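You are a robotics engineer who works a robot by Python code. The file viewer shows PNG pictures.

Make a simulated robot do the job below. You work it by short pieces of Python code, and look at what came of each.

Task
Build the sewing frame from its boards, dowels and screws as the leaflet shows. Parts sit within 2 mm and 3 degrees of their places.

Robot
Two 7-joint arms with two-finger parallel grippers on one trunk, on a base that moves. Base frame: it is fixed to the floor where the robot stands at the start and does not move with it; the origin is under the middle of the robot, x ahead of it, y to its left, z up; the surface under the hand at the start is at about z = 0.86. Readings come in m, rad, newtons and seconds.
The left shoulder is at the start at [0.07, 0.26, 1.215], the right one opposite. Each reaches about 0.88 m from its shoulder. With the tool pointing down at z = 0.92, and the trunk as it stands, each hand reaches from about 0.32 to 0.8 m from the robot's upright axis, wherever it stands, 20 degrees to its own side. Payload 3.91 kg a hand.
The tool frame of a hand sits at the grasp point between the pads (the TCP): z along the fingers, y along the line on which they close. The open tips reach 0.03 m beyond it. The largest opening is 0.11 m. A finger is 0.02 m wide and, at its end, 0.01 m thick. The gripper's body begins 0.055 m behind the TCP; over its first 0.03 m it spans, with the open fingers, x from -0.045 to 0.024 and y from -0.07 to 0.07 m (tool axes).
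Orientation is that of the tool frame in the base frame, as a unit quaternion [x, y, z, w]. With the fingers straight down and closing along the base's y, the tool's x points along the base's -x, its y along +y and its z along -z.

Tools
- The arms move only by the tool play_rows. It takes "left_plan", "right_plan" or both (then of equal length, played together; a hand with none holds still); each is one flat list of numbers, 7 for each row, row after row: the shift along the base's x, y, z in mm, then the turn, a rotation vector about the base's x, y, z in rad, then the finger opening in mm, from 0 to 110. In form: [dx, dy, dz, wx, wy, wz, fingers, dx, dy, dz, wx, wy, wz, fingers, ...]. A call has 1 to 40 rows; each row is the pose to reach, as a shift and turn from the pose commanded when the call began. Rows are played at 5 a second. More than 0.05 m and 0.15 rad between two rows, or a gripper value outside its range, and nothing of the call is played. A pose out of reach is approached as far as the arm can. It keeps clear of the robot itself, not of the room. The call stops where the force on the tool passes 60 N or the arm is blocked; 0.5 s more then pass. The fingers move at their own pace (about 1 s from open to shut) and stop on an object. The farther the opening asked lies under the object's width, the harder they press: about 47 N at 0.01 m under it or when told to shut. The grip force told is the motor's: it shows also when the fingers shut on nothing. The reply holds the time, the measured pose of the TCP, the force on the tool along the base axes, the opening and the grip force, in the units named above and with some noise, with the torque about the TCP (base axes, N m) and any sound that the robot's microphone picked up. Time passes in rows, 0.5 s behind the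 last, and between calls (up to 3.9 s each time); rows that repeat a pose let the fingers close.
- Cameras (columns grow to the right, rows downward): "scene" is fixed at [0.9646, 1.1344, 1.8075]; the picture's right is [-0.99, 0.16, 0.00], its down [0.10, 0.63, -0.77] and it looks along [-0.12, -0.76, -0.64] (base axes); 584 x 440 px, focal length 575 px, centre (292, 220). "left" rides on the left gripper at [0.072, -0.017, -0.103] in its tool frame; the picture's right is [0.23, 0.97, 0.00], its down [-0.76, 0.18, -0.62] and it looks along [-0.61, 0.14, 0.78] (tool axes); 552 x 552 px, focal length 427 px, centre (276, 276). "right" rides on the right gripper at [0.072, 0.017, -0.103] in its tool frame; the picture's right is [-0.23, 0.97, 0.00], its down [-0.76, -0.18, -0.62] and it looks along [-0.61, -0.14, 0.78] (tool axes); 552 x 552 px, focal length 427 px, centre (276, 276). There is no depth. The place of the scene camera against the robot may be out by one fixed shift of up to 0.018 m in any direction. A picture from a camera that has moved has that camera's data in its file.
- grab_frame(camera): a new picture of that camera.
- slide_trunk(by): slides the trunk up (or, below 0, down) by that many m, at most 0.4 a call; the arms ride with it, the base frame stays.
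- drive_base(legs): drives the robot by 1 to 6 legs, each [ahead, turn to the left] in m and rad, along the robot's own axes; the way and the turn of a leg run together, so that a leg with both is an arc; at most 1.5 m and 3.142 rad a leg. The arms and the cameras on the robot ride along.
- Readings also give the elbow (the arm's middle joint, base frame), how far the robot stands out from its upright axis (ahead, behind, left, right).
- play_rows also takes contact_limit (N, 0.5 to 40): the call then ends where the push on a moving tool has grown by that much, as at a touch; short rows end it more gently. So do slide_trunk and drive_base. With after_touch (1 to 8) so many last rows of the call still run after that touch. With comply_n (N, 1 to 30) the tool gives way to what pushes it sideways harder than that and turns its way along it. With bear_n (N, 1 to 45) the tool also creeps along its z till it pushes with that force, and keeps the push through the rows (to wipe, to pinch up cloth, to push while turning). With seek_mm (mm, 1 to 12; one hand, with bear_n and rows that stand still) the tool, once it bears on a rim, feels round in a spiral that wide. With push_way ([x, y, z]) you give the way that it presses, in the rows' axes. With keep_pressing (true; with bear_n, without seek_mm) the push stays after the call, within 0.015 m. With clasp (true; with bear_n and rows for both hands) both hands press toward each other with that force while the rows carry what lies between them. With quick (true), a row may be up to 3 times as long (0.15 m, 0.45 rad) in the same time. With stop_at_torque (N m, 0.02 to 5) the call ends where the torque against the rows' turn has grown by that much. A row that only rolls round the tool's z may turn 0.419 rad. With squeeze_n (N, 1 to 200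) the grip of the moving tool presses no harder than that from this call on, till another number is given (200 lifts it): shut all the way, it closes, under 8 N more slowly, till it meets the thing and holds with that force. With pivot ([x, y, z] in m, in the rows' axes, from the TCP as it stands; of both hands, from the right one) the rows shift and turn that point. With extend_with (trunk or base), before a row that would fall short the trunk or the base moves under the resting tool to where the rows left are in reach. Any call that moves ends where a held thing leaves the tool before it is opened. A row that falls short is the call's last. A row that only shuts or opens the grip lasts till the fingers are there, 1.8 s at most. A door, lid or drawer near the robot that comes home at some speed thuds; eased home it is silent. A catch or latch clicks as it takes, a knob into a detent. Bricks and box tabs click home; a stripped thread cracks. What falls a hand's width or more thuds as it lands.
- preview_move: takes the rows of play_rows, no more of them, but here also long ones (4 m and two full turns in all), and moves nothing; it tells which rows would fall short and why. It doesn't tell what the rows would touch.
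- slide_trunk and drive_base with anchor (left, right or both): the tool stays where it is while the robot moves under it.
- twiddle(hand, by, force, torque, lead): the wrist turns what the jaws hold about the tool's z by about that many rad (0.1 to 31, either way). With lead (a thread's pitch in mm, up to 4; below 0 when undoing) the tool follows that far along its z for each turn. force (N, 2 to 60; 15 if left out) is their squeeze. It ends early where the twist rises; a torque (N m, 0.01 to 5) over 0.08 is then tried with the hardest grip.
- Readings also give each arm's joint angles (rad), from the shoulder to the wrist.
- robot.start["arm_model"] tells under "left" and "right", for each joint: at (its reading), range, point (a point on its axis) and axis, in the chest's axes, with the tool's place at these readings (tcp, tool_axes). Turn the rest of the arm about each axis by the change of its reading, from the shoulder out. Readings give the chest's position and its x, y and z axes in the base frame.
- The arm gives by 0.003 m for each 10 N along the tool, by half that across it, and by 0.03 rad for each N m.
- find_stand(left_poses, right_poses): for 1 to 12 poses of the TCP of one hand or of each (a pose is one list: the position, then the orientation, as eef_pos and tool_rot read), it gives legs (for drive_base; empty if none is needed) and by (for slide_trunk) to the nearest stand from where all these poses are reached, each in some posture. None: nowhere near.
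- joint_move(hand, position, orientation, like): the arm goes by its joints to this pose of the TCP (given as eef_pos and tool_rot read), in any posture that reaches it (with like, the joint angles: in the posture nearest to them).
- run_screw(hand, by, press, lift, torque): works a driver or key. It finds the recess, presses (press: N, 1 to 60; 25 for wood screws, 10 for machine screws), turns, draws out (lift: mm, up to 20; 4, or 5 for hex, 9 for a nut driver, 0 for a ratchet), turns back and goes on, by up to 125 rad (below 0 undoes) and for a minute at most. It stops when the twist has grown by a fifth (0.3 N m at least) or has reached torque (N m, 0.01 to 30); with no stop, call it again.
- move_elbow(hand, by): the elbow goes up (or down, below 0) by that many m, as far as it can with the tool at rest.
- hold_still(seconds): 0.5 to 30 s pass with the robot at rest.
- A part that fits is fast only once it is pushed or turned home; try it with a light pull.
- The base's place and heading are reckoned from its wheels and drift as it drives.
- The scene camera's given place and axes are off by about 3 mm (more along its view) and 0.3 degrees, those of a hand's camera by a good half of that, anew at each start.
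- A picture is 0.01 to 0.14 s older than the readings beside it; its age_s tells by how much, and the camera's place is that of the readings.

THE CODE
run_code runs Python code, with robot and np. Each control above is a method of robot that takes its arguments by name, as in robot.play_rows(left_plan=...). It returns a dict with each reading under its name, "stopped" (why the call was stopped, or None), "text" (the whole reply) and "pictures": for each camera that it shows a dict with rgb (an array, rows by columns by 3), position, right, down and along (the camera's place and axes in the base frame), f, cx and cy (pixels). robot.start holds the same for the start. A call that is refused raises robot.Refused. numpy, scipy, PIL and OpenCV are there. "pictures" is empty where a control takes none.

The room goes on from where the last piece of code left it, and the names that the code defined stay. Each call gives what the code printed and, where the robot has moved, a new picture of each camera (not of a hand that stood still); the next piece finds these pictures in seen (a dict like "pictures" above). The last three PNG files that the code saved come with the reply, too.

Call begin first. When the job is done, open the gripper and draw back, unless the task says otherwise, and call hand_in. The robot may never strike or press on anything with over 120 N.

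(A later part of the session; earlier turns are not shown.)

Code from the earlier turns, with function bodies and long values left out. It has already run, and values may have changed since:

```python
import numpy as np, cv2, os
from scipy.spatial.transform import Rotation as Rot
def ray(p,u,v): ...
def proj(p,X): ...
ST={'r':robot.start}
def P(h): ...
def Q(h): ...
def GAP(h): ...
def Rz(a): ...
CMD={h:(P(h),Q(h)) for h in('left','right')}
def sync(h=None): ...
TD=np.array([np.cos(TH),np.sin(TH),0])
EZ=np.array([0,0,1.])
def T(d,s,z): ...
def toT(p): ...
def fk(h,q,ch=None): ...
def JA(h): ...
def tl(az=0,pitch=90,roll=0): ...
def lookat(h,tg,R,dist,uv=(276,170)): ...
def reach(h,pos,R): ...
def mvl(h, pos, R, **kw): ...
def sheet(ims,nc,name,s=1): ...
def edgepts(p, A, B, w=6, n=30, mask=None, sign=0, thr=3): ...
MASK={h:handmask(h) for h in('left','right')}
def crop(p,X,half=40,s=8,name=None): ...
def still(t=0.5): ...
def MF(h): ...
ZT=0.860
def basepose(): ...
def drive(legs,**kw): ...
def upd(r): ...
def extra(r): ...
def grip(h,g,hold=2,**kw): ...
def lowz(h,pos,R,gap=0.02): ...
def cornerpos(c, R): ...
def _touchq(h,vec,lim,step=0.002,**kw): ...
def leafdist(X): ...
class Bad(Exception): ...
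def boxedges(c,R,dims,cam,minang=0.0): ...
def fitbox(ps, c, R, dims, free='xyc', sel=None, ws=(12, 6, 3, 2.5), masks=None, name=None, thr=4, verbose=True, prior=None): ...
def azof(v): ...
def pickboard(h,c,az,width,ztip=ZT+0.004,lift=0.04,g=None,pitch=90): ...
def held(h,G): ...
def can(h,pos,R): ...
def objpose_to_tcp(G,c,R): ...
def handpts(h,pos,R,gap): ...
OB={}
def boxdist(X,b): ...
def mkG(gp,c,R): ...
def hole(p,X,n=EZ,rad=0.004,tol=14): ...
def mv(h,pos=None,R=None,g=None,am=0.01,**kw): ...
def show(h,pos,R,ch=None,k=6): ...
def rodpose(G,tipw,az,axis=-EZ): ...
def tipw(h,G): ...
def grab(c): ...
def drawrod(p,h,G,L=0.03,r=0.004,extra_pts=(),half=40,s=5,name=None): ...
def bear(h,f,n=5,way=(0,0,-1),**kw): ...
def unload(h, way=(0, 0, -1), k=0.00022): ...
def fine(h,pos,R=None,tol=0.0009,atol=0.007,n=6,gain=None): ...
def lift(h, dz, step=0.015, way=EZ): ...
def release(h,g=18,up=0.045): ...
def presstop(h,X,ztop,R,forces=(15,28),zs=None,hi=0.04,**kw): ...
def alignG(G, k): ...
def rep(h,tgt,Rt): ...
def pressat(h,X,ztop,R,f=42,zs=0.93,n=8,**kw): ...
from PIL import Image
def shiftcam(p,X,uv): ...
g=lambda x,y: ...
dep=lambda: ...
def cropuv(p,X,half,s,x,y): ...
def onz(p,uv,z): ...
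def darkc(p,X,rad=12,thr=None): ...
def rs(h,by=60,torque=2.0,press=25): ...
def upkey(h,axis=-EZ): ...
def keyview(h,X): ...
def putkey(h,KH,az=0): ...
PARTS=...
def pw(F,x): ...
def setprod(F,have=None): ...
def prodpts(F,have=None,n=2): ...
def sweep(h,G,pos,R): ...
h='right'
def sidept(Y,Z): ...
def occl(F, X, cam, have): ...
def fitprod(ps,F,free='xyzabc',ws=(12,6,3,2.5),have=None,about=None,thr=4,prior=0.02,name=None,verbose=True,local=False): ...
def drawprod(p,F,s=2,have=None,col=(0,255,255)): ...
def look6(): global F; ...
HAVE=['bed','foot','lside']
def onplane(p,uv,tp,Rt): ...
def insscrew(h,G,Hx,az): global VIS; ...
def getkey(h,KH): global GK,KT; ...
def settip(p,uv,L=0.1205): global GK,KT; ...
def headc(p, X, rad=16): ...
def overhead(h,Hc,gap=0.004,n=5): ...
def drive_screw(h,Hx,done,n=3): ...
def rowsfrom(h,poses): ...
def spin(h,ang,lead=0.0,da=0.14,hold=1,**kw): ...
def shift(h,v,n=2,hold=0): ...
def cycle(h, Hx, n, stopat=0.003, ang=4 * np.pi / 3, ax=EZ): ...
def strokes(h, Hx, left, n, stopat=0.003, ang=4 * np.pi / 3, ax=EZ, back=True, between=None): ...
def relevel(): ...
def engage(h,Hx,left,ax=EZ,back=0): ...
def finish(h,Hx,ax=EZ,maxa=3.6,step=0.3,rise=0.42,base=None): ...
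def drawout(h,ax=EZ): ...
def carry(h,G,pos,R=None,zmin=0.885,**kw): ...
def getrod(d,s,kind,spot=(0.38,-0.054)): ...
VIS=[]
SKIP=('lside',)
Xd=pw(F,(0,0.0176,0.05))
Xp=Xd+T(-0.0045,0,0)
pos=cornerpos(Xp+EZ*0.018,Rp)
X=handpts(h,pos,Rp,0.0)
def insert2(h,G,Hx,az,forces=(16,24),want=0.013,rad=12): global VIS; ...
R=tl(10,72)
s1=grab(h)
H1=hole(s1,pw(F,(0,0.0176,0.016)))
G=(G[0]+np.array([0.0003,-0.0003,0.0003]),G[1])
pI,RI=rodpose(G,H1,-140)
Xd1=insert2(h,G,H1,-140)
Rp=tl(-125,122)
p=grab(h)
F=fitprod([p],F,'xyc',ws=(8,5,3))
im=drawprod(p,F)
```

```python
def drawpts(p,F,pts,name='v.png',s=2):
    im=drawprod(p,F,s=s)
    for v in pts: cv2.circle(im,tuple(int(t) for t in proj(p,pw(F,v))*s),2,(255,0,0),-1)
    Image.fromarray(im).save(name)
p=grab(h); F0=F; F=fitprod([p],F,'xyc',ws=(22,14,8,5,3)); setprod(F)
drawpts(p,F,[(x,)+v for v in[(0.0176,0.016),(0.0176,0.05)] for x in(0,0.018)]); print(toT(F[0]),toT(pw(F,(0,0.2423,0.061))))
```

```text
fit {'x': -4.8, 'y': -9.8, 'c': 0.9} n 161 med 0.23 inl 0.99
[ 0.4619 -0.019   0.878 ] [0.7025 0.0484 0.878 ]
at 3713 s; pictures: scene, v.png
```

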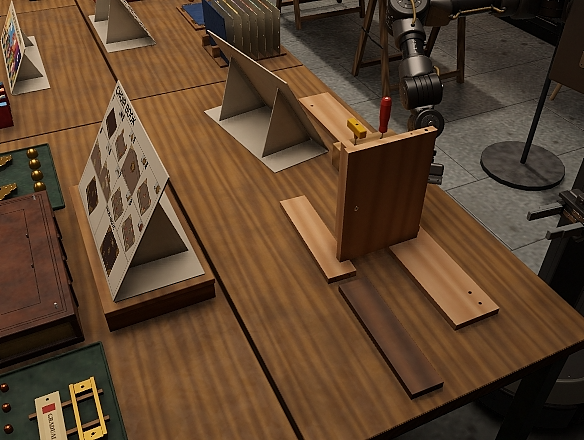

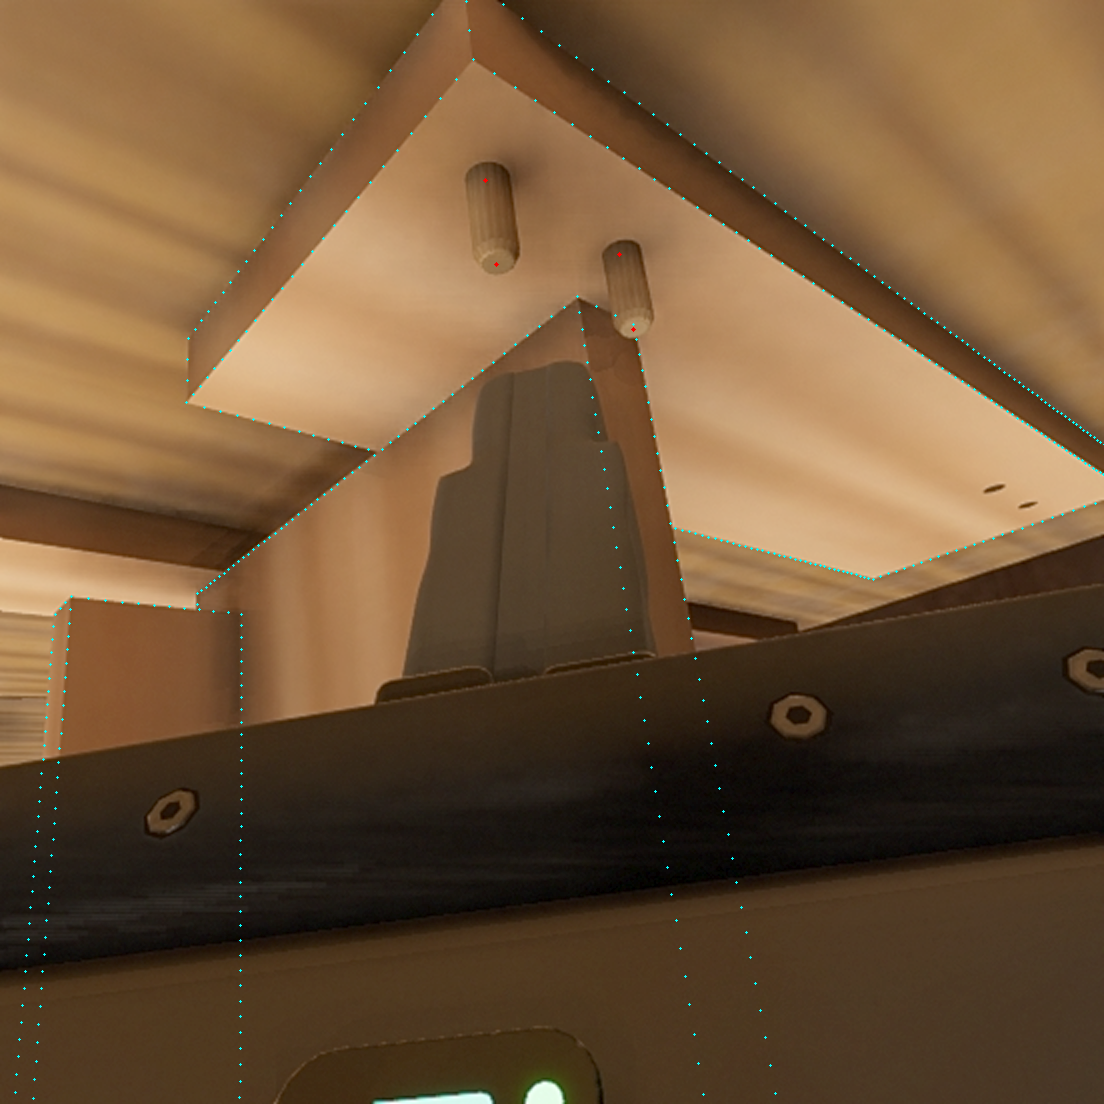

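```python
mv(h,CMD[h][0]+T(-0.05,-0.03,0.05),quiet=True,om=0.002); mv(h,T(0.38,-0.08,1.10),tl(-40,100),quiet=True); mv(h,T(0.33,-0.14,1.22),tl(0,88),g=100,quiet=True)
print(basepose(),JA('left'))
for az in(90,-90,60,0,180,120,-120):
    print(az); show('left',T(0.45,0.23,0.89),tl(az,90),k=2)
```

```text
(np.float64(-0.12504842407591735), np.float64(0.04034329728876329), np.float64(0.1879833074368903)) [ 0.457  0.625 -1.316  2.192  1.023 -0.572  0.208]
90
   [ 1.43  0.01 -1.96  0.94 -1.17  0.11  0.79] 0.3 [0.26 0.35 1.24] (0.119, 'bed')
   [ 0.63 -0.19 -0.28  1.18  0.07 -1.84 -1.49] 0.17 [0.15 0.27 1.03] (0.128, 'table')
-90
   [ 1.47 -0.01 -2.09  0.98 -1.08  0.19 -2.27] 0.39 [0.27 0.34 1.26] (0.117, 'bed')
   [ 0.63 -0.19 -0.27  1.19  0.03 -1.84  1.68] 0.17 [0.15 0.27 1.03] (0.128, 'table')
60
   [ 1.44  0.   -1.99  0.95 -1.15  0.13  0.29] 0.32 [0.27 0.35 1.25] (0.118, 'bed')
   [ 0.64 -0.18 -0.34  1.18  0.24 -1.84 -2.14] 0.17 [0.15 0.27 1.03] (0.129, 'table')
0
   [ 1.45  0.   -2.02  0.96 -1.13  0.15 -0.74] 0.34 [0.27 0.35 1.25] (0.118, 'bed')
   [ 0.73 -0.18 -0.55  1.02  0.97 -1.85  2.53] 0.15 [0.17 0.27 1.05] (0.111, 'bed')
180
   [ 1.41  0.01 -1.92  0.92 -1.19  0.08  2.34] 0.27 [0.26 0.35 1.24] (0.12, 'bed')
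   [ 0.63 -0.19 -0.25  1.19 -0.01 -1.84  0.13] 0.17 [0.15 0.27 1.03] (0.128, 'table')
120
   [ 1.45  0.   -2.01  0.95 -1.13  0.15  1.35] 0.33 [0.27 0.35 1.25] (0.118, 'bed')
   [ 0.63 -0.19 -0.25  1.19 -0.01 -1.84 -0.91] 0.17 [0.15 0.27 1.03] (0.128, 'table')
-120
   [ 1.52 -0.03 -2.21  1.02 -0.98  0.27 -2.71] 0.29 [0.27 0.34 1.27] (0.117, 'bed')
   [ 0.63 -0.19 -0.28  1.18  0.06 -1.84  1.14] 0.17 [0.15 0.27 1.03] (0.128, 'table')
at 3720 s; pictures: scene, right, left
```

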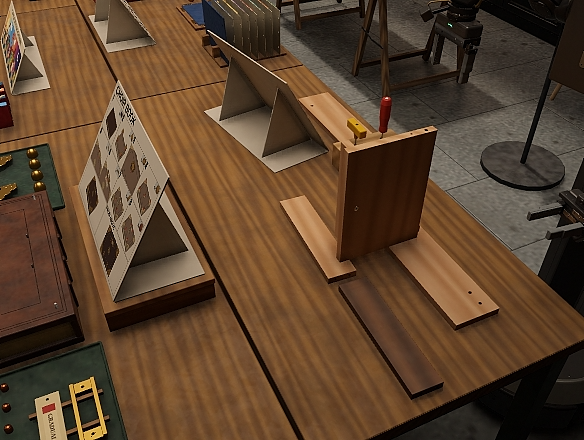

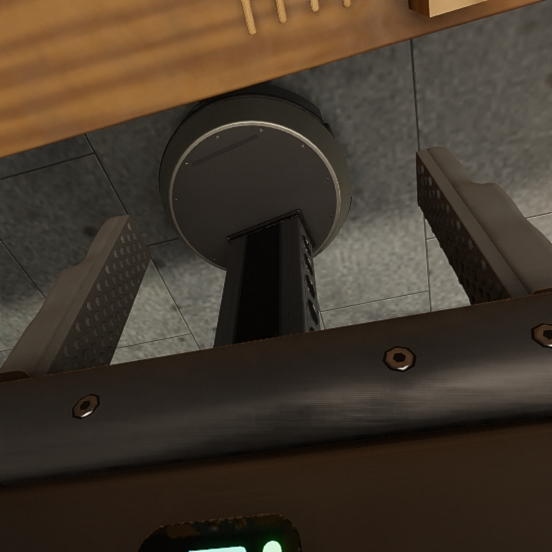

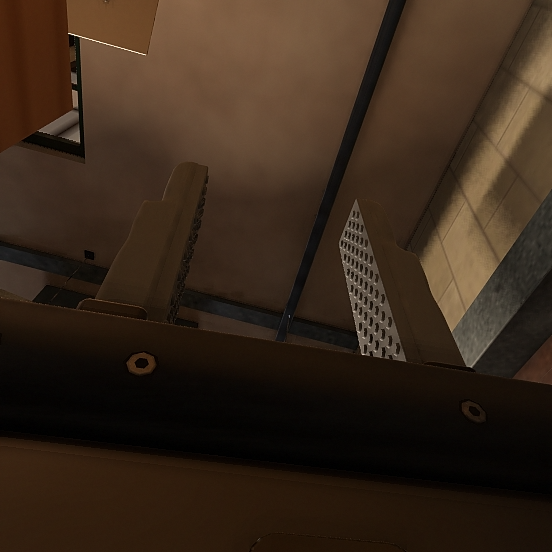

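```python
mv('left',T(0.40,0.33,1.08),tl(-5,45,-135),g=100,quiet=True); mv('left',T(0.43,0.35,1.05),tl(90,90),quiet=True); print(JA('left'))
drive([[0.26,0]]); print(basepose(),toT(P('left')),toT(P('right')))
R=tl(90,95); Xe=T(0.70,0.42,0.869); pos=lookat('left',Xe,R,0.22,(276,215)); print(toT(pos),reach('left',pos,R))
l0=grab('left'); r0=grab('right')
```

```text
[ 1.784  0.346 -2.005  1.377 -1.25   0.269  0.846]
(np.float64(0.13183743193382721), np.float64(0.0839570219879998), np.float64(0.1919833074368903)) [0.6855 0.4066 1.0525] [ 0.5914 -0.0871  1.2191]
[0.6914 0.4638 0.9522] True
at 3729 s; pictures: scene, right, left
```

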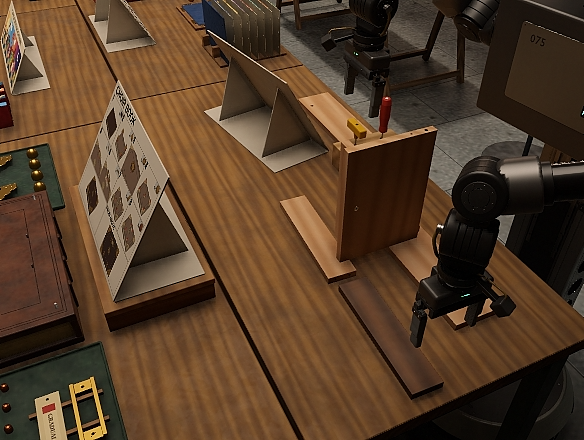

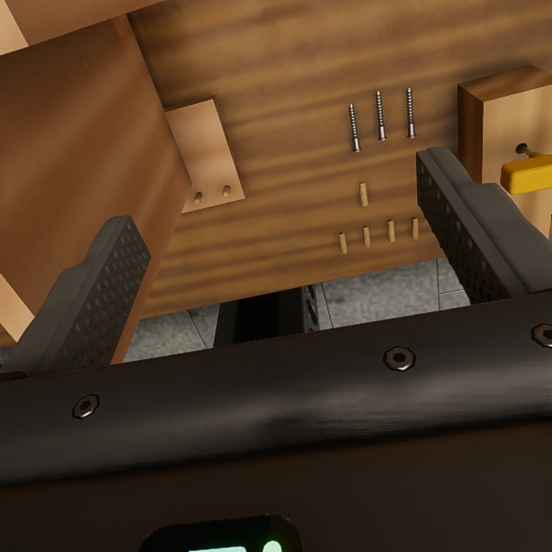

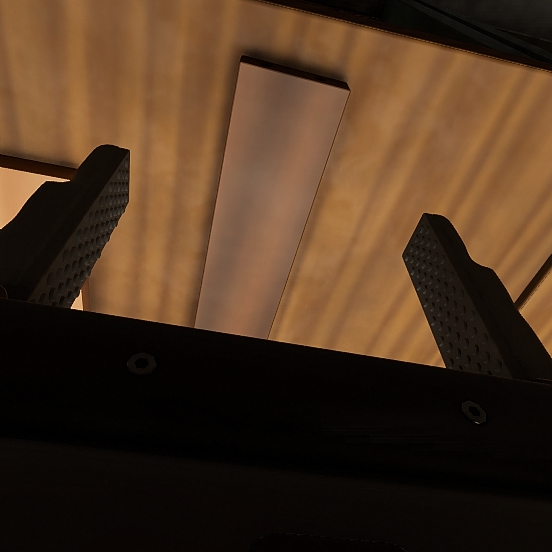

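```python
F=fitprod([r0],F,'xyc',ws=(12,8,5,3)); setprod(F)
cD,RD_,dD=fitbox([l0],T(0.70,0.27,0.869),Rz(15.7),(0.07,0.3,0.018),'xycL',ws=(20,12,6,3))
Xe=cD+RD_.apply([0,0.15,0]); R=tl(90,122); pos=lookat('left',Xe,R,0.17,(276,150)); print(toT(pos),reach('left',pos,R))
mv('left',pos+EZ*0.06,R,quiet=True); mv('left',pos,R,quiet=True,hold=3)
ims=[grab('left') for i in range(4)]; l1=dict(ims[0]); l1['rgb']=np.mean([i['rgb'] for i in ims],0).astype(np.uint8)
cD,RD_,dD=fitbox([l0,l1],cD,RD_,dD,'xycL',ws=(8,4,2.5))
im=crop(l1,Xe,110,5); Image.fromarray(np.clip(255*(im/110.)**0.6,0,255).astype(np.uint8)).save('v.png')
```

```text
fit {'x': -4.4, 'y': -1.3, 'c': 0.0} n 98 med 0.22 inl 1.00
box c [0.6961 0.2683 0.869 ] x [1.     0.0059 0.    ] dims [ 68.6 300.   18. ] n 90 med 0.28 inl 0.99
[0.6975 0.4389 0.9204] True
box c [0.6965 0.2675 0.869 ] x [1.     0.0036 0.    ] dims [ 69.6 300.   18. ] n 171 med 0.29 inl 0.67
at 3735 s; pictures: scene, left, v.png
```

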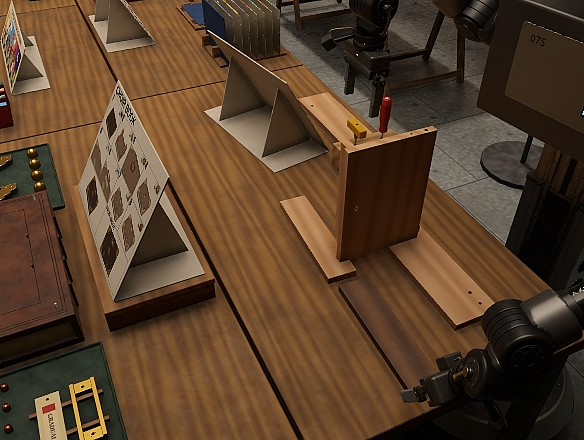

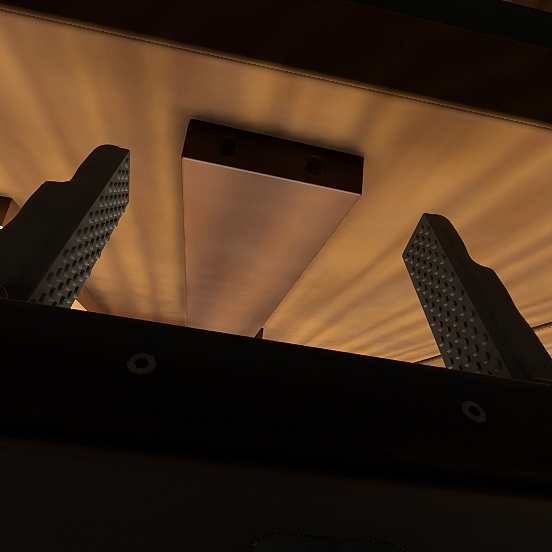

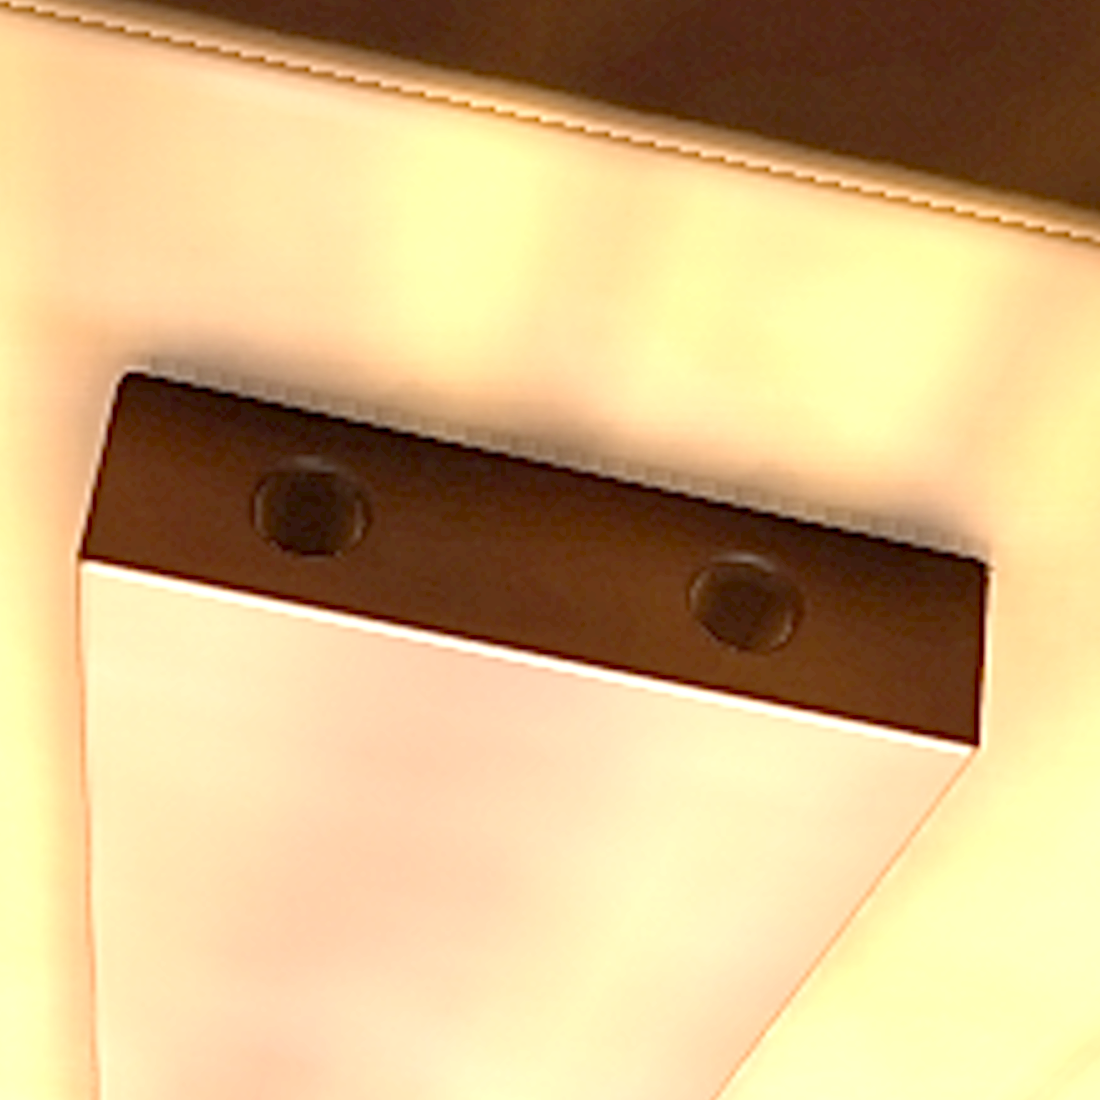

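```python
def onpl(p,uv,X,n):
    o,d=ray(p,*uv); return o+d*((X-o)@n)/(d@n)
n=RD_.apply([0,1,0]); pts={k:RD_.inv().apply(onpl(l1,cropuv(l1,Xe,110,5,*v),cD+n*0.15,n)-cD)*1000 for k,v in dict(a=(122,372),b=(80,558),c=(989,564),d=(979,749),h1=(311,506),h2=(746,602)).items()}
for k,v in pts.items(): print(k,v.round(1))
e1=(pts['a'][0]+pts['b'][0])/2; e2=(pts['c'][0]+pts['d'][0])/2; print('width',e2-e1,'holes',pts['h1'][0]-e1,pts['h2'][0]-e1,'from far edge',e2-pts['h2'][0])
```

```text
a [-35. 150.  -8.]
b [-34.9 150.    8.9]
c [ 34.8 150.   -8.2]
d [ 34.8 150.    9.1]
h1 [-19.1 150.    0.2]
h2 [ 15.2 150.    0.3]
width 69.74433141380226 holes 15.805959935009604 50.11995304938667 from far edge 19.624378364415577
at 3735 s; pictures: none, as the robot has not moved
```

```python
mv('left',T(0.69,0.42,1.0),tl(90,100),quiet=True)
azD=azof(RD_.apply([0,1,0])); print(azD)
gp=pickboard('left',cD,azD,70,ztip=ZT+0.002,lift=0.04)
Rr=Rot.from_matrix(np.c_[-RD_.apply([0,1,0]),-EZ,RD_.apply([1,0,0])]); print(np.linalg.det(Rr.as_matrix()))
Fr=(cD-Rr.apply(PARTS['rail'][0]),Rr); RG=mkG(gp,*Fr); print(RG[1].as_matrix().round(2),(RG[0]+RG[1].apply(PARTS['rail'][0]))*1000)
l1=grab('left'); Image.fromarray(drawprod(l1,held('left',RG),have=['rail'])).save('v.png')
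```

```text
90.20572804569325
board: gap 0.0699 weight [ 0.1  0.1 -2.5] torque [ 0.02 -0.02  0.  ]
0.9999999999999993
[[-1. -0. -0.]
 [-0. -0.  1.]
 [-0.  1.  0.]] [-1.9301 -0.4993 23.5911]
at 3749 s; pictures: scene, left, v.png
```

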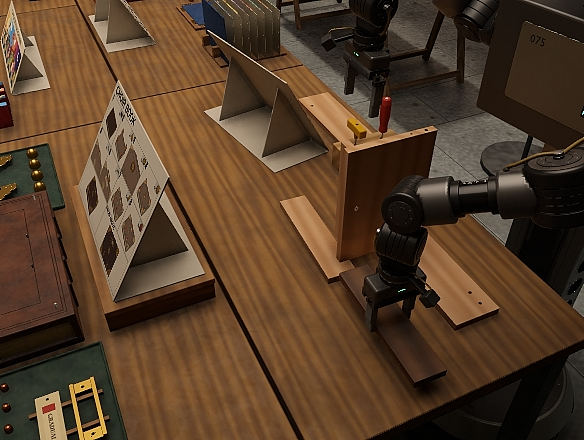

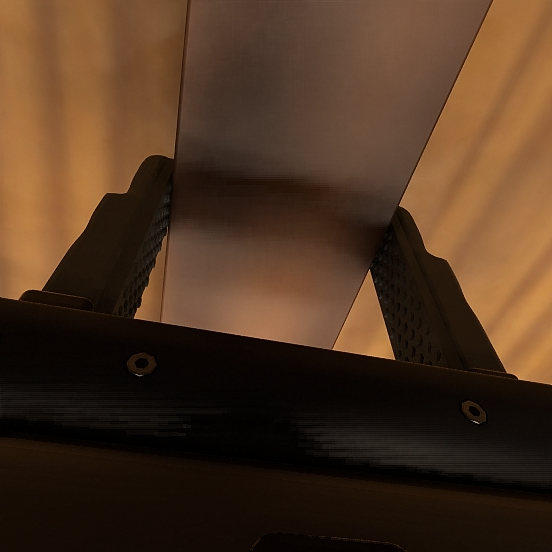

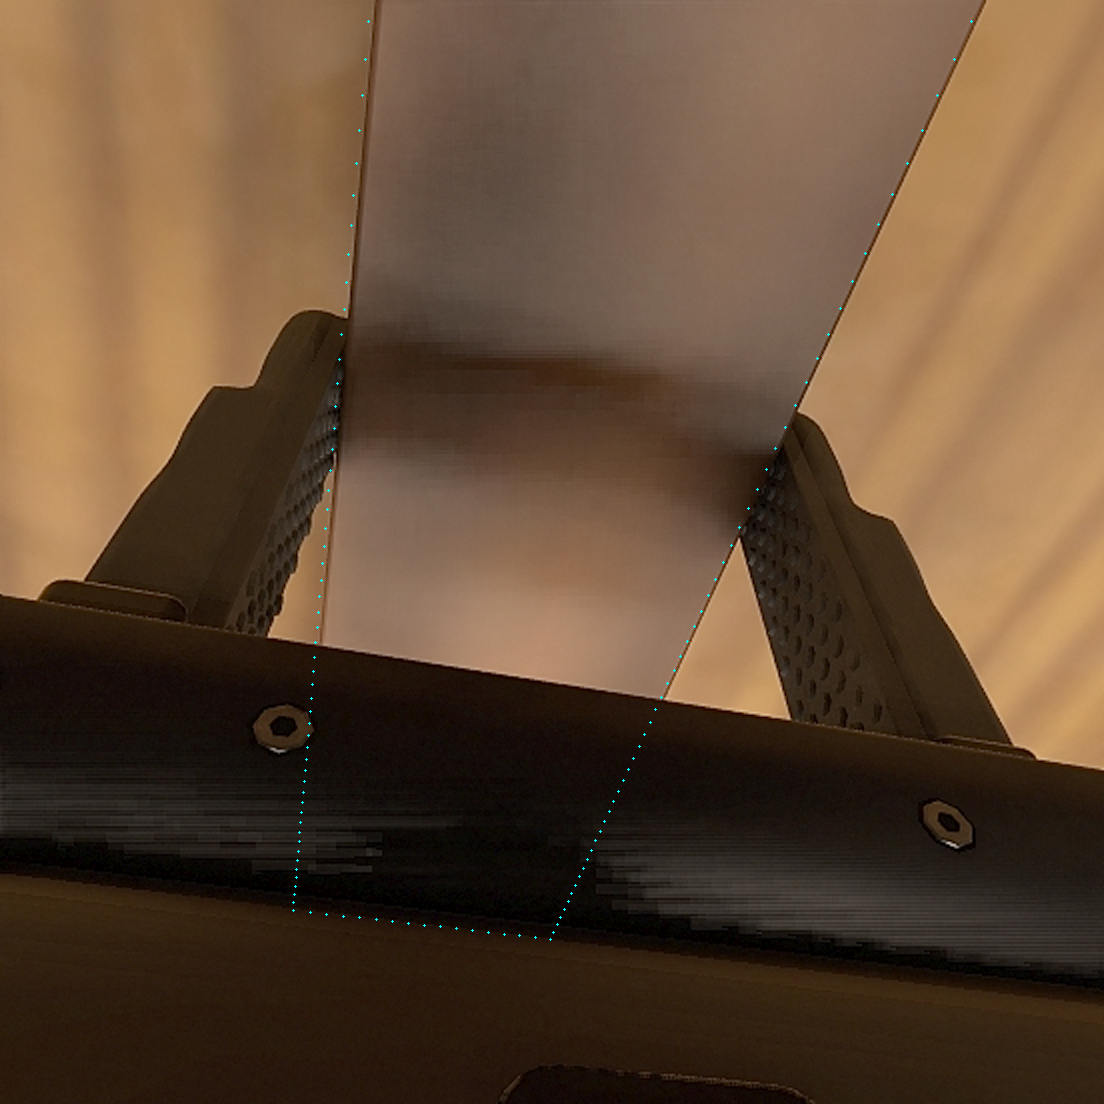

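```python
def sweep(h,G,pos,R,parts=None):
    parts=HAVE if parts is None else parts
    p0,R0=CMD[h]; w=(R*R0.inv()).as_rotvec(); o='left' if h=='right' else 'right'; Y=handpts(o,P(o),Q(o),GAP(o))
    _,_,pts,_=fk(o,JA(o),None); arm=np.concatenate([pts[i]+np.linspace(0,1,8)[:,None]*(pts[i+1]-pts[i]) for i in(2,3,4)])
    zs=[];dh=[];da=[];db=[]
    for f in np.linspace(0,1,21):
        Rf=Rot.from_rotvec(w*f)*R0; F=(p0+(pos-p0)*f+Rf.apply(G[0]),Rf*G[1]); X=prodpts(F,parts,n=7); zs.append(X[:,2].min())
        bs=[(pw(F,PARTS[k][0]),F[1],PARTS[k][1]) for k in parts]
        dh.append(min(boxdist(Y,b).min() for b in bs)); da.append(min(boxdist(arm,b).min() for b in bs)-0.065)
        db.append(min([boxdist(X,b).min() for k,b in OB.items() if k not in parts]+[leafdist(X).min()]))
    return dict(z0=round(zs[0],3),zmin=round(min(zs[1:]),3),z1=round(zs[-1],3),hand=round(min(dh),3),arm=round(min(da),3),ob=round(min(db),3))
def carry(h,G,pos,R=None,zmin=0.885,parts=None,obm=0.015,**kw):
    R=CMD[h][1] if R is None else R; pos=np.array(pos,float); s=sweep(h,G,pos,R,parts)
    if s['zmin']<min(zmin,s['z0']-0.0005) or s['hand']<0.015 or s['arm']<0.015 or s['ob']<obm: raise Bad('sweep %s'%s)
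    kw.setdefault('quiet',True); kw.setdefault('step',0.025); kw.setdefault('astep',0.08)
    if parts is not None: mv(h,pos,R,**kw); return {k:float(v) for k,v in s.items()}
    for k in PARTS: OB.pop(k,None)
    try: mv(h,pos,R,skip='all',**kw)
    finally: setprod(held(h,G))
    return {k:float(v) for k,v in s.items()}
RP=['rail']
print(carry('left',RG,T(0.67,0.36,1.08),parts=RP,step=0.04))
drive([[-0.26,0]]); print(basepose(),toT(P('left')),toT(P('right')))
r0=grab('right')
print(carry('left',RG,T(0.38,0.30,1.09),tl(-5,45,-135),parts=RP))
print(carry('left',RG,T(0.36,0.22,1.08),tl(0,0,-179.9),parts=RP,hold=2)); print(JA('left'))
```

```text
{'z0': 0.898, 'zmin': 0.906, 'z1': 1.047, 'hand': 0.266, 'arm': 0.389, 'ob': 0.059}
(np.float64(-0.11728341590400378), np.float64(0.03618701913516055), np.float64(0.19798330743689024)) [0.4188 0.31   1.0792] [ 0.3419 -0.1371  1.2169]
{'z0': 1.046, 'zmin': 0.975, 'z1': 0.975, 'hand': 0.253, 'arm': 0.35, 'ob': 0.11}
Traceback (most recent call last):
  File "code234", line 16, in carry
    if parts is not None: mv(h,pos,R,**kw); return {k:float(v) for k,v in s.items()}
                          ~~^^^^^^^^^^^^^^
  File "code99", line 18, in mv
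    return _mv_ob(h,pos,R,g,**kw)
  File "code69", line 35, in mv
    return _mv_pre(h,pos,R,g,**kw)
  File "code65", line 8, in mv
    if not ok: raise Bad('preview: '+t)
               ^^^^^^^^^^^^^^^^^^^^^^^^
Bad: preview: left hand would fall short: row 4, 5, 6, 7, 8 (row 4: the arm can't take that pose from this posture; short by 0.003 m and 0.052 rad; another posture of the arm reaches the last pose; with extend_with the robot looks for a place from which the rows are in reach)
at 3757 s; pictures: scene, right, left
```

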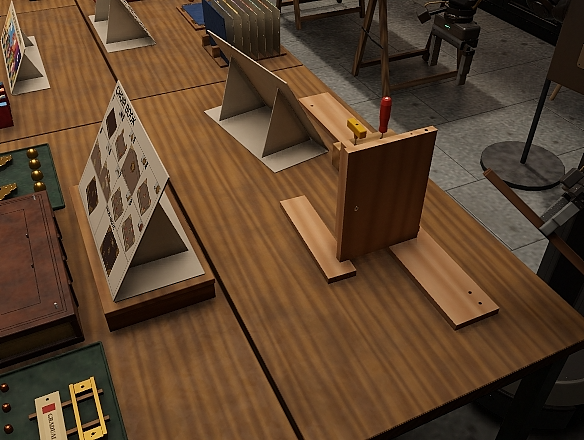

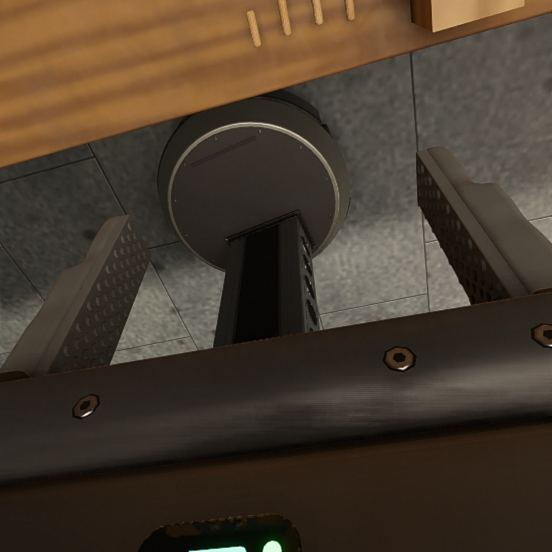

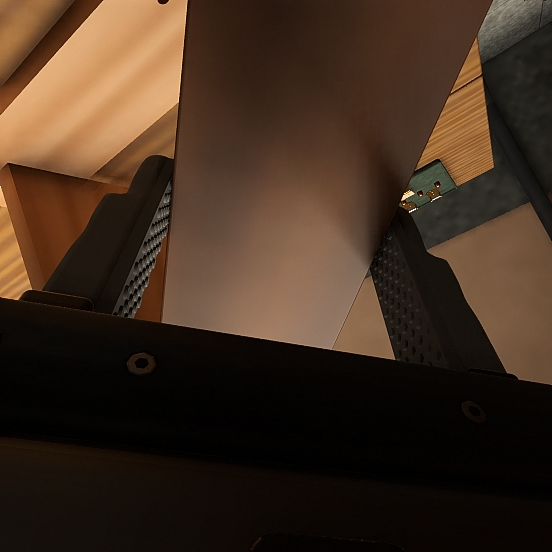

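```python
print(JA('left'),toT(ST['r']['left_elbow']))
r=upd(robot.move_elbow(hand='left',by=-0.2)); sync('left'); print(JA('left'),toT(ST['r']['left_elbow']),extra(r))
print(can('left',T(0.36,0.22,1.08),tl(0,0,-179.9)),can('left',T(0.40,0.28,1.08),tl(-15,0,-179.9)))
```

```text
[ 1.754  0.569 -1.902  2.251 -1.094 -0.792  2.07 ] [0.1889 0.5444 1.3649]
[ 1.443  0.602 -1.454  2.244 -1.45  -0.819  2.039] [0.1836 0.5545 1.2783] left hand out of reach, approached as far as the arm can: row 1
(False, "left hand would fall short: row 4, 5, 6, 7, 8 (row 4: the arm can't take that pose from this posture; short by 0.003 m and 0.052 rad; another posture of the arm reaches the last pose; with extend_with the robot looks for a place from which the rows are in reach)") (True, 'every row is in reach')
at 3759 s; pictures: scene
```

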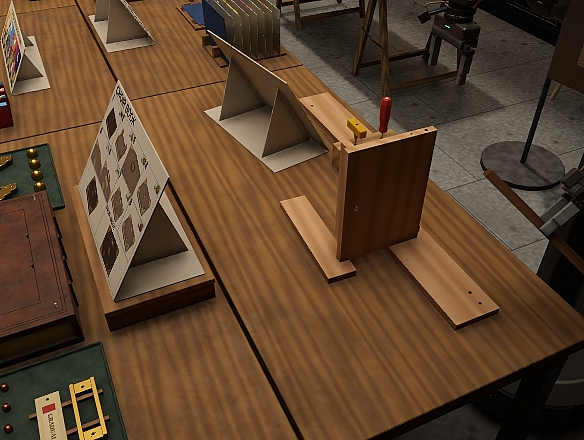

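```python
print(carry('left',RG,T(0.40,0.28,1.08),tl(-15,0,-179.9),parts=RP,hold=2)); print(JA('left'),toT(ST['r']['left_elbow']))
r=upd(robot.move_elbow(hand='left',by=-0.25)); sync('left'); print(JA('left'),toT(ST['r']['left_elbow']),extra(r))
pT,RT=objpose_to_tcp(RG,*F); print(toT(pT),azof(RT.apply([0,0,1])),can('left',pT+EZ*0.04+T(-0.05,0,0),RT))
```

```text
{'z0': 0.975, 'zmin': 0.927, 'z1': 0.932, 'hand': 0.254, 'arm': 0.334, 'ob': 0.055}
[ 0.426  0.667 -1.019  2.107  0.464 -0.508  0.543] [-0.0014  0.5399  1.0403]
[ 0.063  0.129 -0.126  2.114 -0.389 -0.51   0.34 ] [-0.0555  0.3577  0.9402] left hand out of reach, approached as far as the arm can: row 1
[0.4501 0.0161 1.0262] 1.798112403549438 (False, "left hand would fall short: row 7 (row 7: the arm would meet the robot's body; short by 0.017 m and 0.017 rad; another posture of the arm reaches the last pose; with extend_with the robot looks for a place from which the rows are in reach)")
at 3764 s; pictures: scene, left
```

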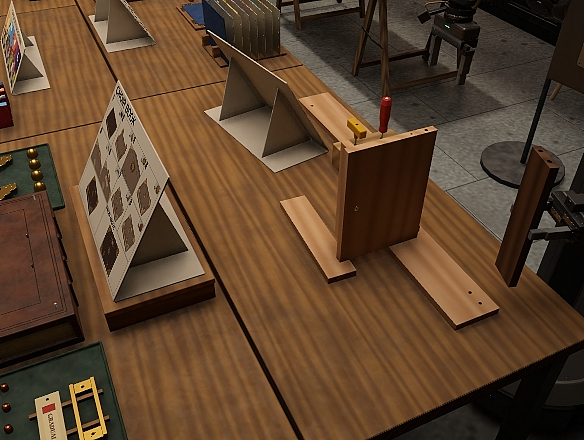

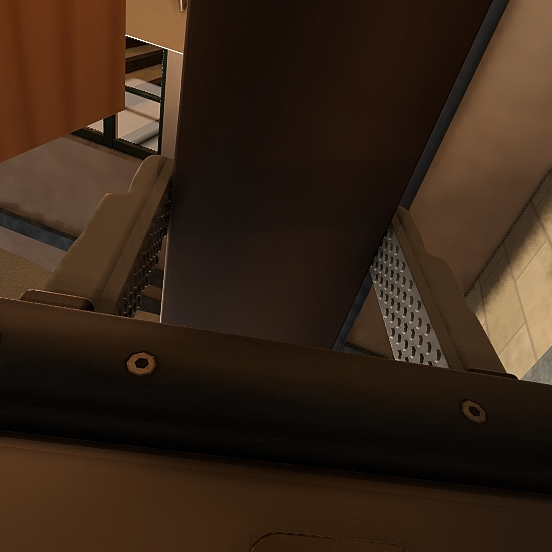

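```python
r=upd(robot.move_elbow(hand='left',by=0.12)); sync('left'); print(JA('left'))
mv(h,T(0.42,-0.14,1.15),tl(-50,100),g=90,quiet=True); mv(h,T(0.47,-0.115,1.08),tl(-108,128),quiet=True); mv(h,T(0.47,-0.105,0.935),tl(-108,128),quiet=True,hold=3)
r1=grab(h); F=fitprod([r1],F,'xyc',ws=(16,10,5,3)); setprod(F)
pT,RT=objpose_to_tcp(RG,*F); print(toT(pT),azof(RT.apply([0,0,1])),can('left',pT+EZ*0.04+T(-0.05,0,0),RT))
drawpts(r1,F,[(x,)+v for v in[(0.0176,0.016),(0.0176,0.05)] for x in(0,0.018)])
```

```text
[ 0.552  0.716 -1.213  2.112  0.599 -0.529  0.576]
fit {'x': 2.9, 'y': -0.7, 'c': -0.7} n 116 med 0.23 inl 0.85
[0.4524 0.0156 1.0262] 1.0921330312100594 (False, "left hand would fall short: row 7 (row 7: the arm would meet the robot's body; short by 0.01 m and 0.017 rad; another posture of the arm reaches the last pose; with extend_with the robot looks for a place from which the rows are in reach)")
at 3773 s; pictures: scene, right, left, v.png
```

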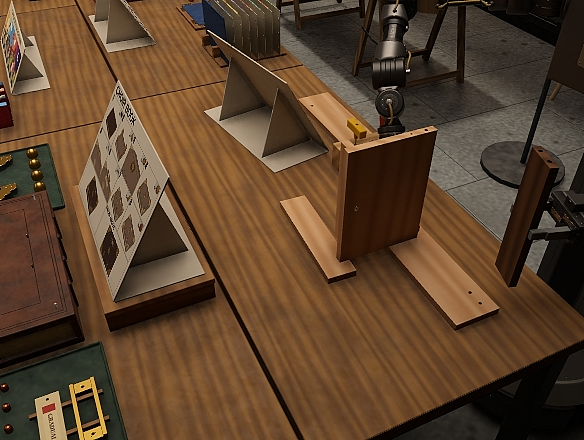

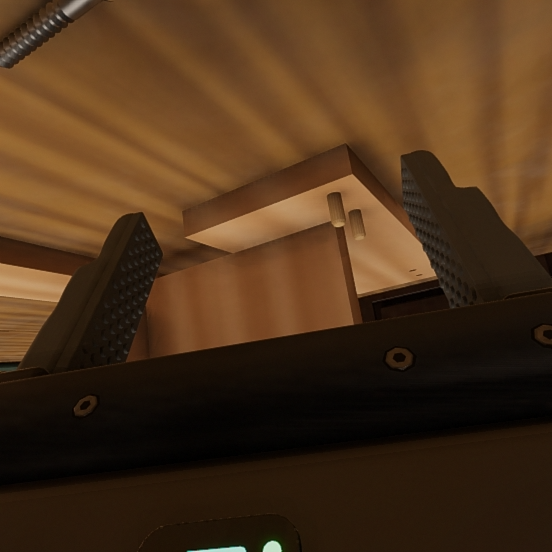

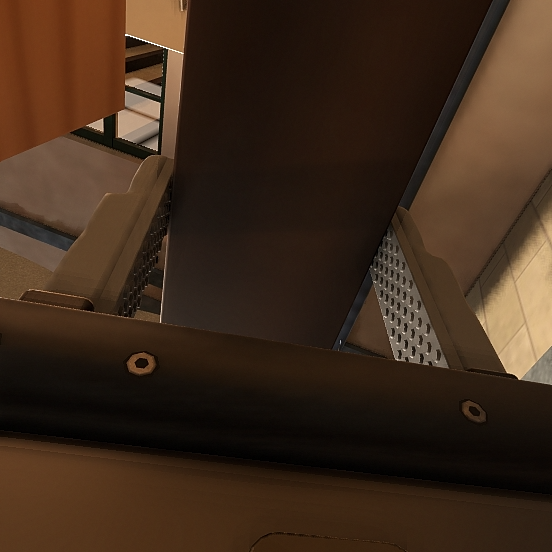

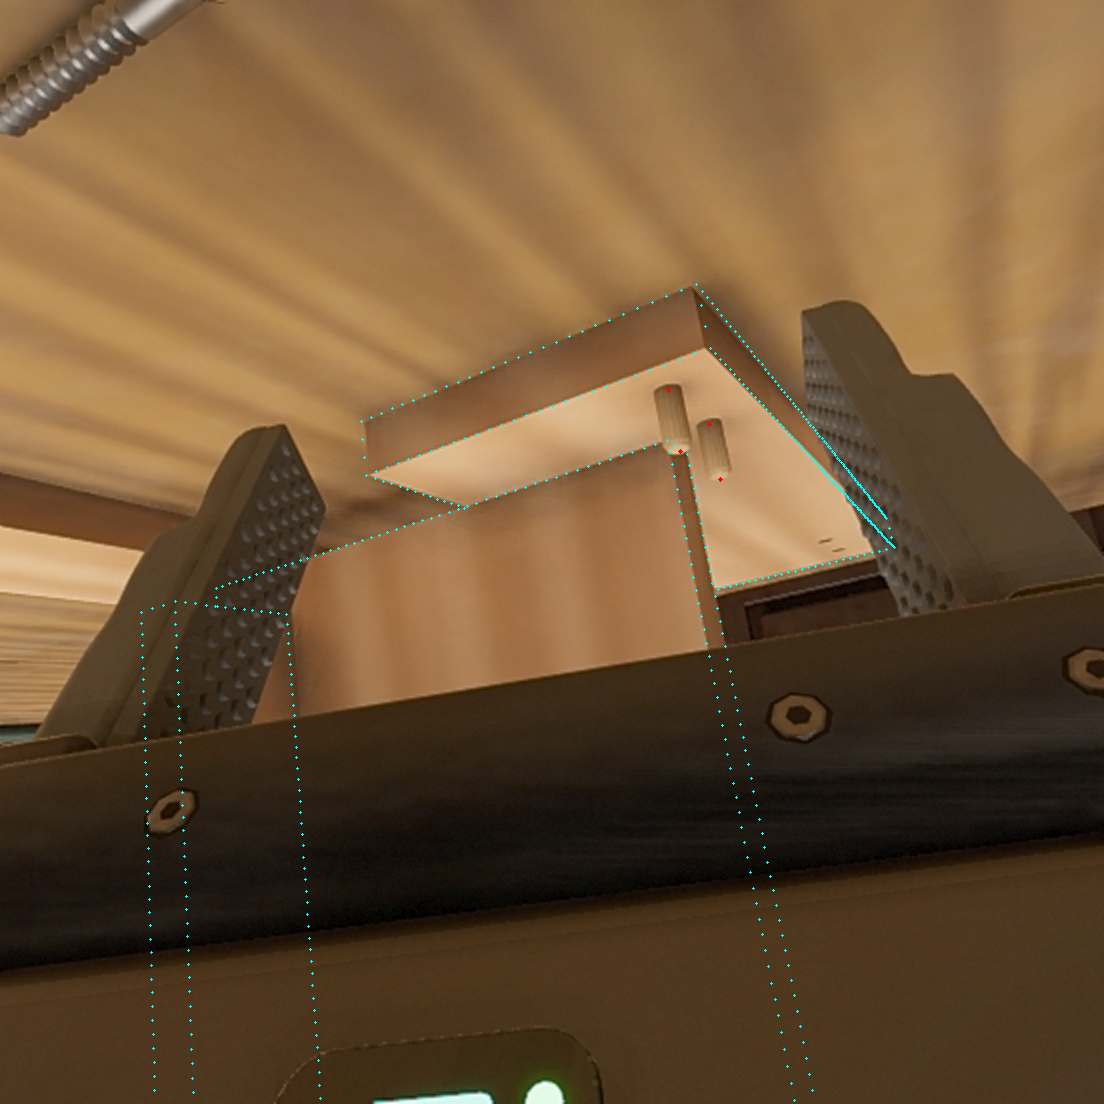

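```python
mv(h,T(0.46,-0.10,1.12),quiet=True); mv(h,T(0.44,-0.06,1.24),quiet=True)
drive([[0,-0.2]]); print(basepose(),toT(P('left')),toT(P('right')))
print(can('left',pT+EZ*0.04+T(-0.04,0,0),RT))
mv(h,T(0.47,-0.115,1.10),tl(-108,128),quiet=True); mv(h,T(0.47,-0.105,0.94),tl(-108,128),quiet=True,hold=3); print(JA(h))
r1=grab(h); F=fitprod([r1],F,'xyc',ws=(16,10,5,3)); setprod(F)
drawpts(r1,F,[(x,)+v for v in[(0.0176,0.016),(0.0176,0.05)] for x in(0,0.018)])
```

```text
(np.float64(-0.12007210393153839), np.float64(0.03624375611679685), np.float64(-0.008016692563109717)) [0.4404 0.1702 1.0814] [ 0.4068 -0.1736  1.2402]
(True, 'every row is in reach')
[ 1.447  0.579 -1.988  1.543 -0.454  0.112  1.281]
fit {'x': 1.6, 'y': 1.1, 'c': -2.4} n 111 med 0.70 inl 0.62
at 3784 s; pictures: scene, left, v.png
```

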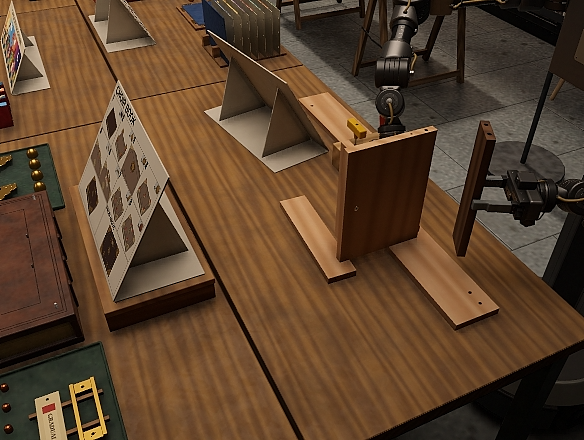

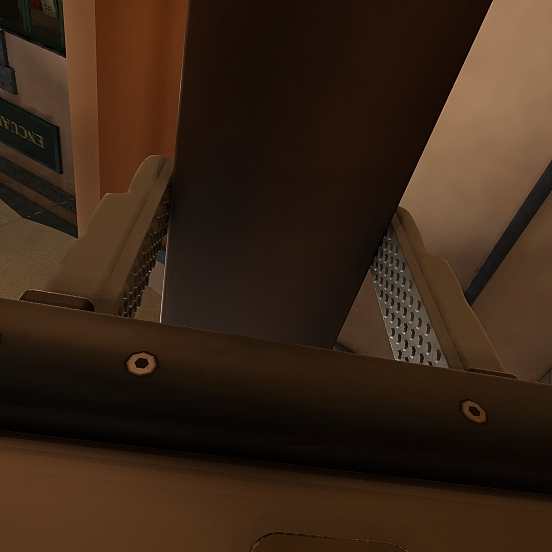

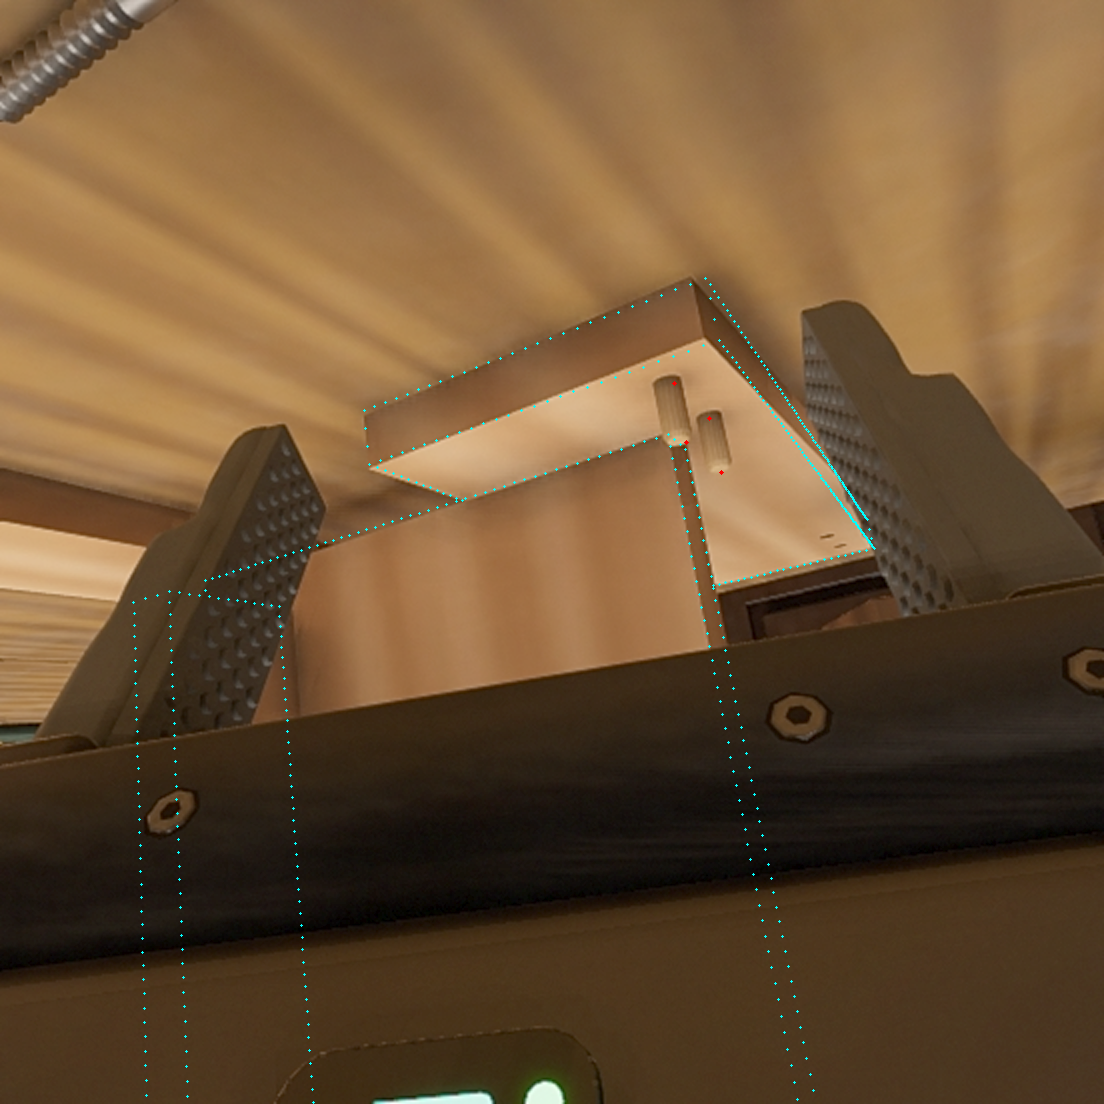

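```python
def score(ps,F,have=None):
    have=HAVE if have is None else have; n=0; tot=0
    for p in ps:
        for k in have:
            c=np.array(PARTS[k][0]); dm=np.array(PARTS[k][1])
            for a,b in boxedges(pw(F,c),F[1],dm,p['position']):
                A,B=pw(F,c+a*dm/2),pw(F,c+b*dm/2)
                if min((A-p['position'])@p['along'],(B-p['position'])@p['along'])<0.03: continue
                ua,ub=proj(p,A),proj(p,B); L=np.linalg.norm(ua-ub)
                if L<8: continue
                E=edgepts(p,A,B,2.5,n=int(np.clip(L/8,4,60)),mask=MASK.get(p['cam']),thr=4)
                if len(E): E=E[~occl(F,A+E[:,3:4]*(B-A),p['position'],have)]
                if len(E): t=(ub-ua)/L; r=(E[:,:2]-ua)@[-t[1],t[0]]; n+=np.sum(np.exp(-r**2/0.6))
    return n
def fitbest(ps,F,span=0.005,ang=1.2,have=None,n=10,**kw):
    ps=ps if isinstance(ps,list) else [ps]; rg=np.random.default_rng(0); out=[]; cc=pw(F,(0,0.05,0.08))
    for i in range(n):
        dR=Rz(0 if i==0 else rg.uniform(-ang,ang)); dp=np.zeros(3) if i==0 else np.r_[rg.uniform(-span,span,2),0]
        F1=fitprod(ps,(cc+dp+dR.apply(F[0]-cc),dR*F[1]),'xyc',ws=(8,5,3) if i%2 else (14,8,4,2.5),have=have,verbose=False); out.append((score(ps,F1,have),i,F1))
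    out.sort(key=lambda t:-t[0]); F1=fitprod(ps,out[0][2],'xyc',ws=(3,2.5),have=have,**kw); print('scores',[round(o[0]) for o in out],'origin',toT(F1[0]),'az %.2f'%azof(F1[1].apply([0,1,0])))
    return F1
mv(h,T(0.46,-0.08,1.06),tl(-108,105),quiet=True,hold=3); r2=grab(h)
F=(F[0],Rz(2.0)*F[1]); F=fitbest([r1,r2],F); setprod(F)
drawpts(r2,F,[(x,)+v for v in[(0.0176,0.016),(0.0176,0.05)] for x in(0,0.018)])
```

```text
fit {'x': -0.0, 'y': 0.0, 'c': 0.0} n 306 med 0.21 inl 0.94
scores [260, 260, 260, 260, 260, 258, 258, 258, 257, 153] origin [ 0.4607 -0.0202  0.878 ] az 1.57
at 3786 s; pictures: scene, right, v.png
```

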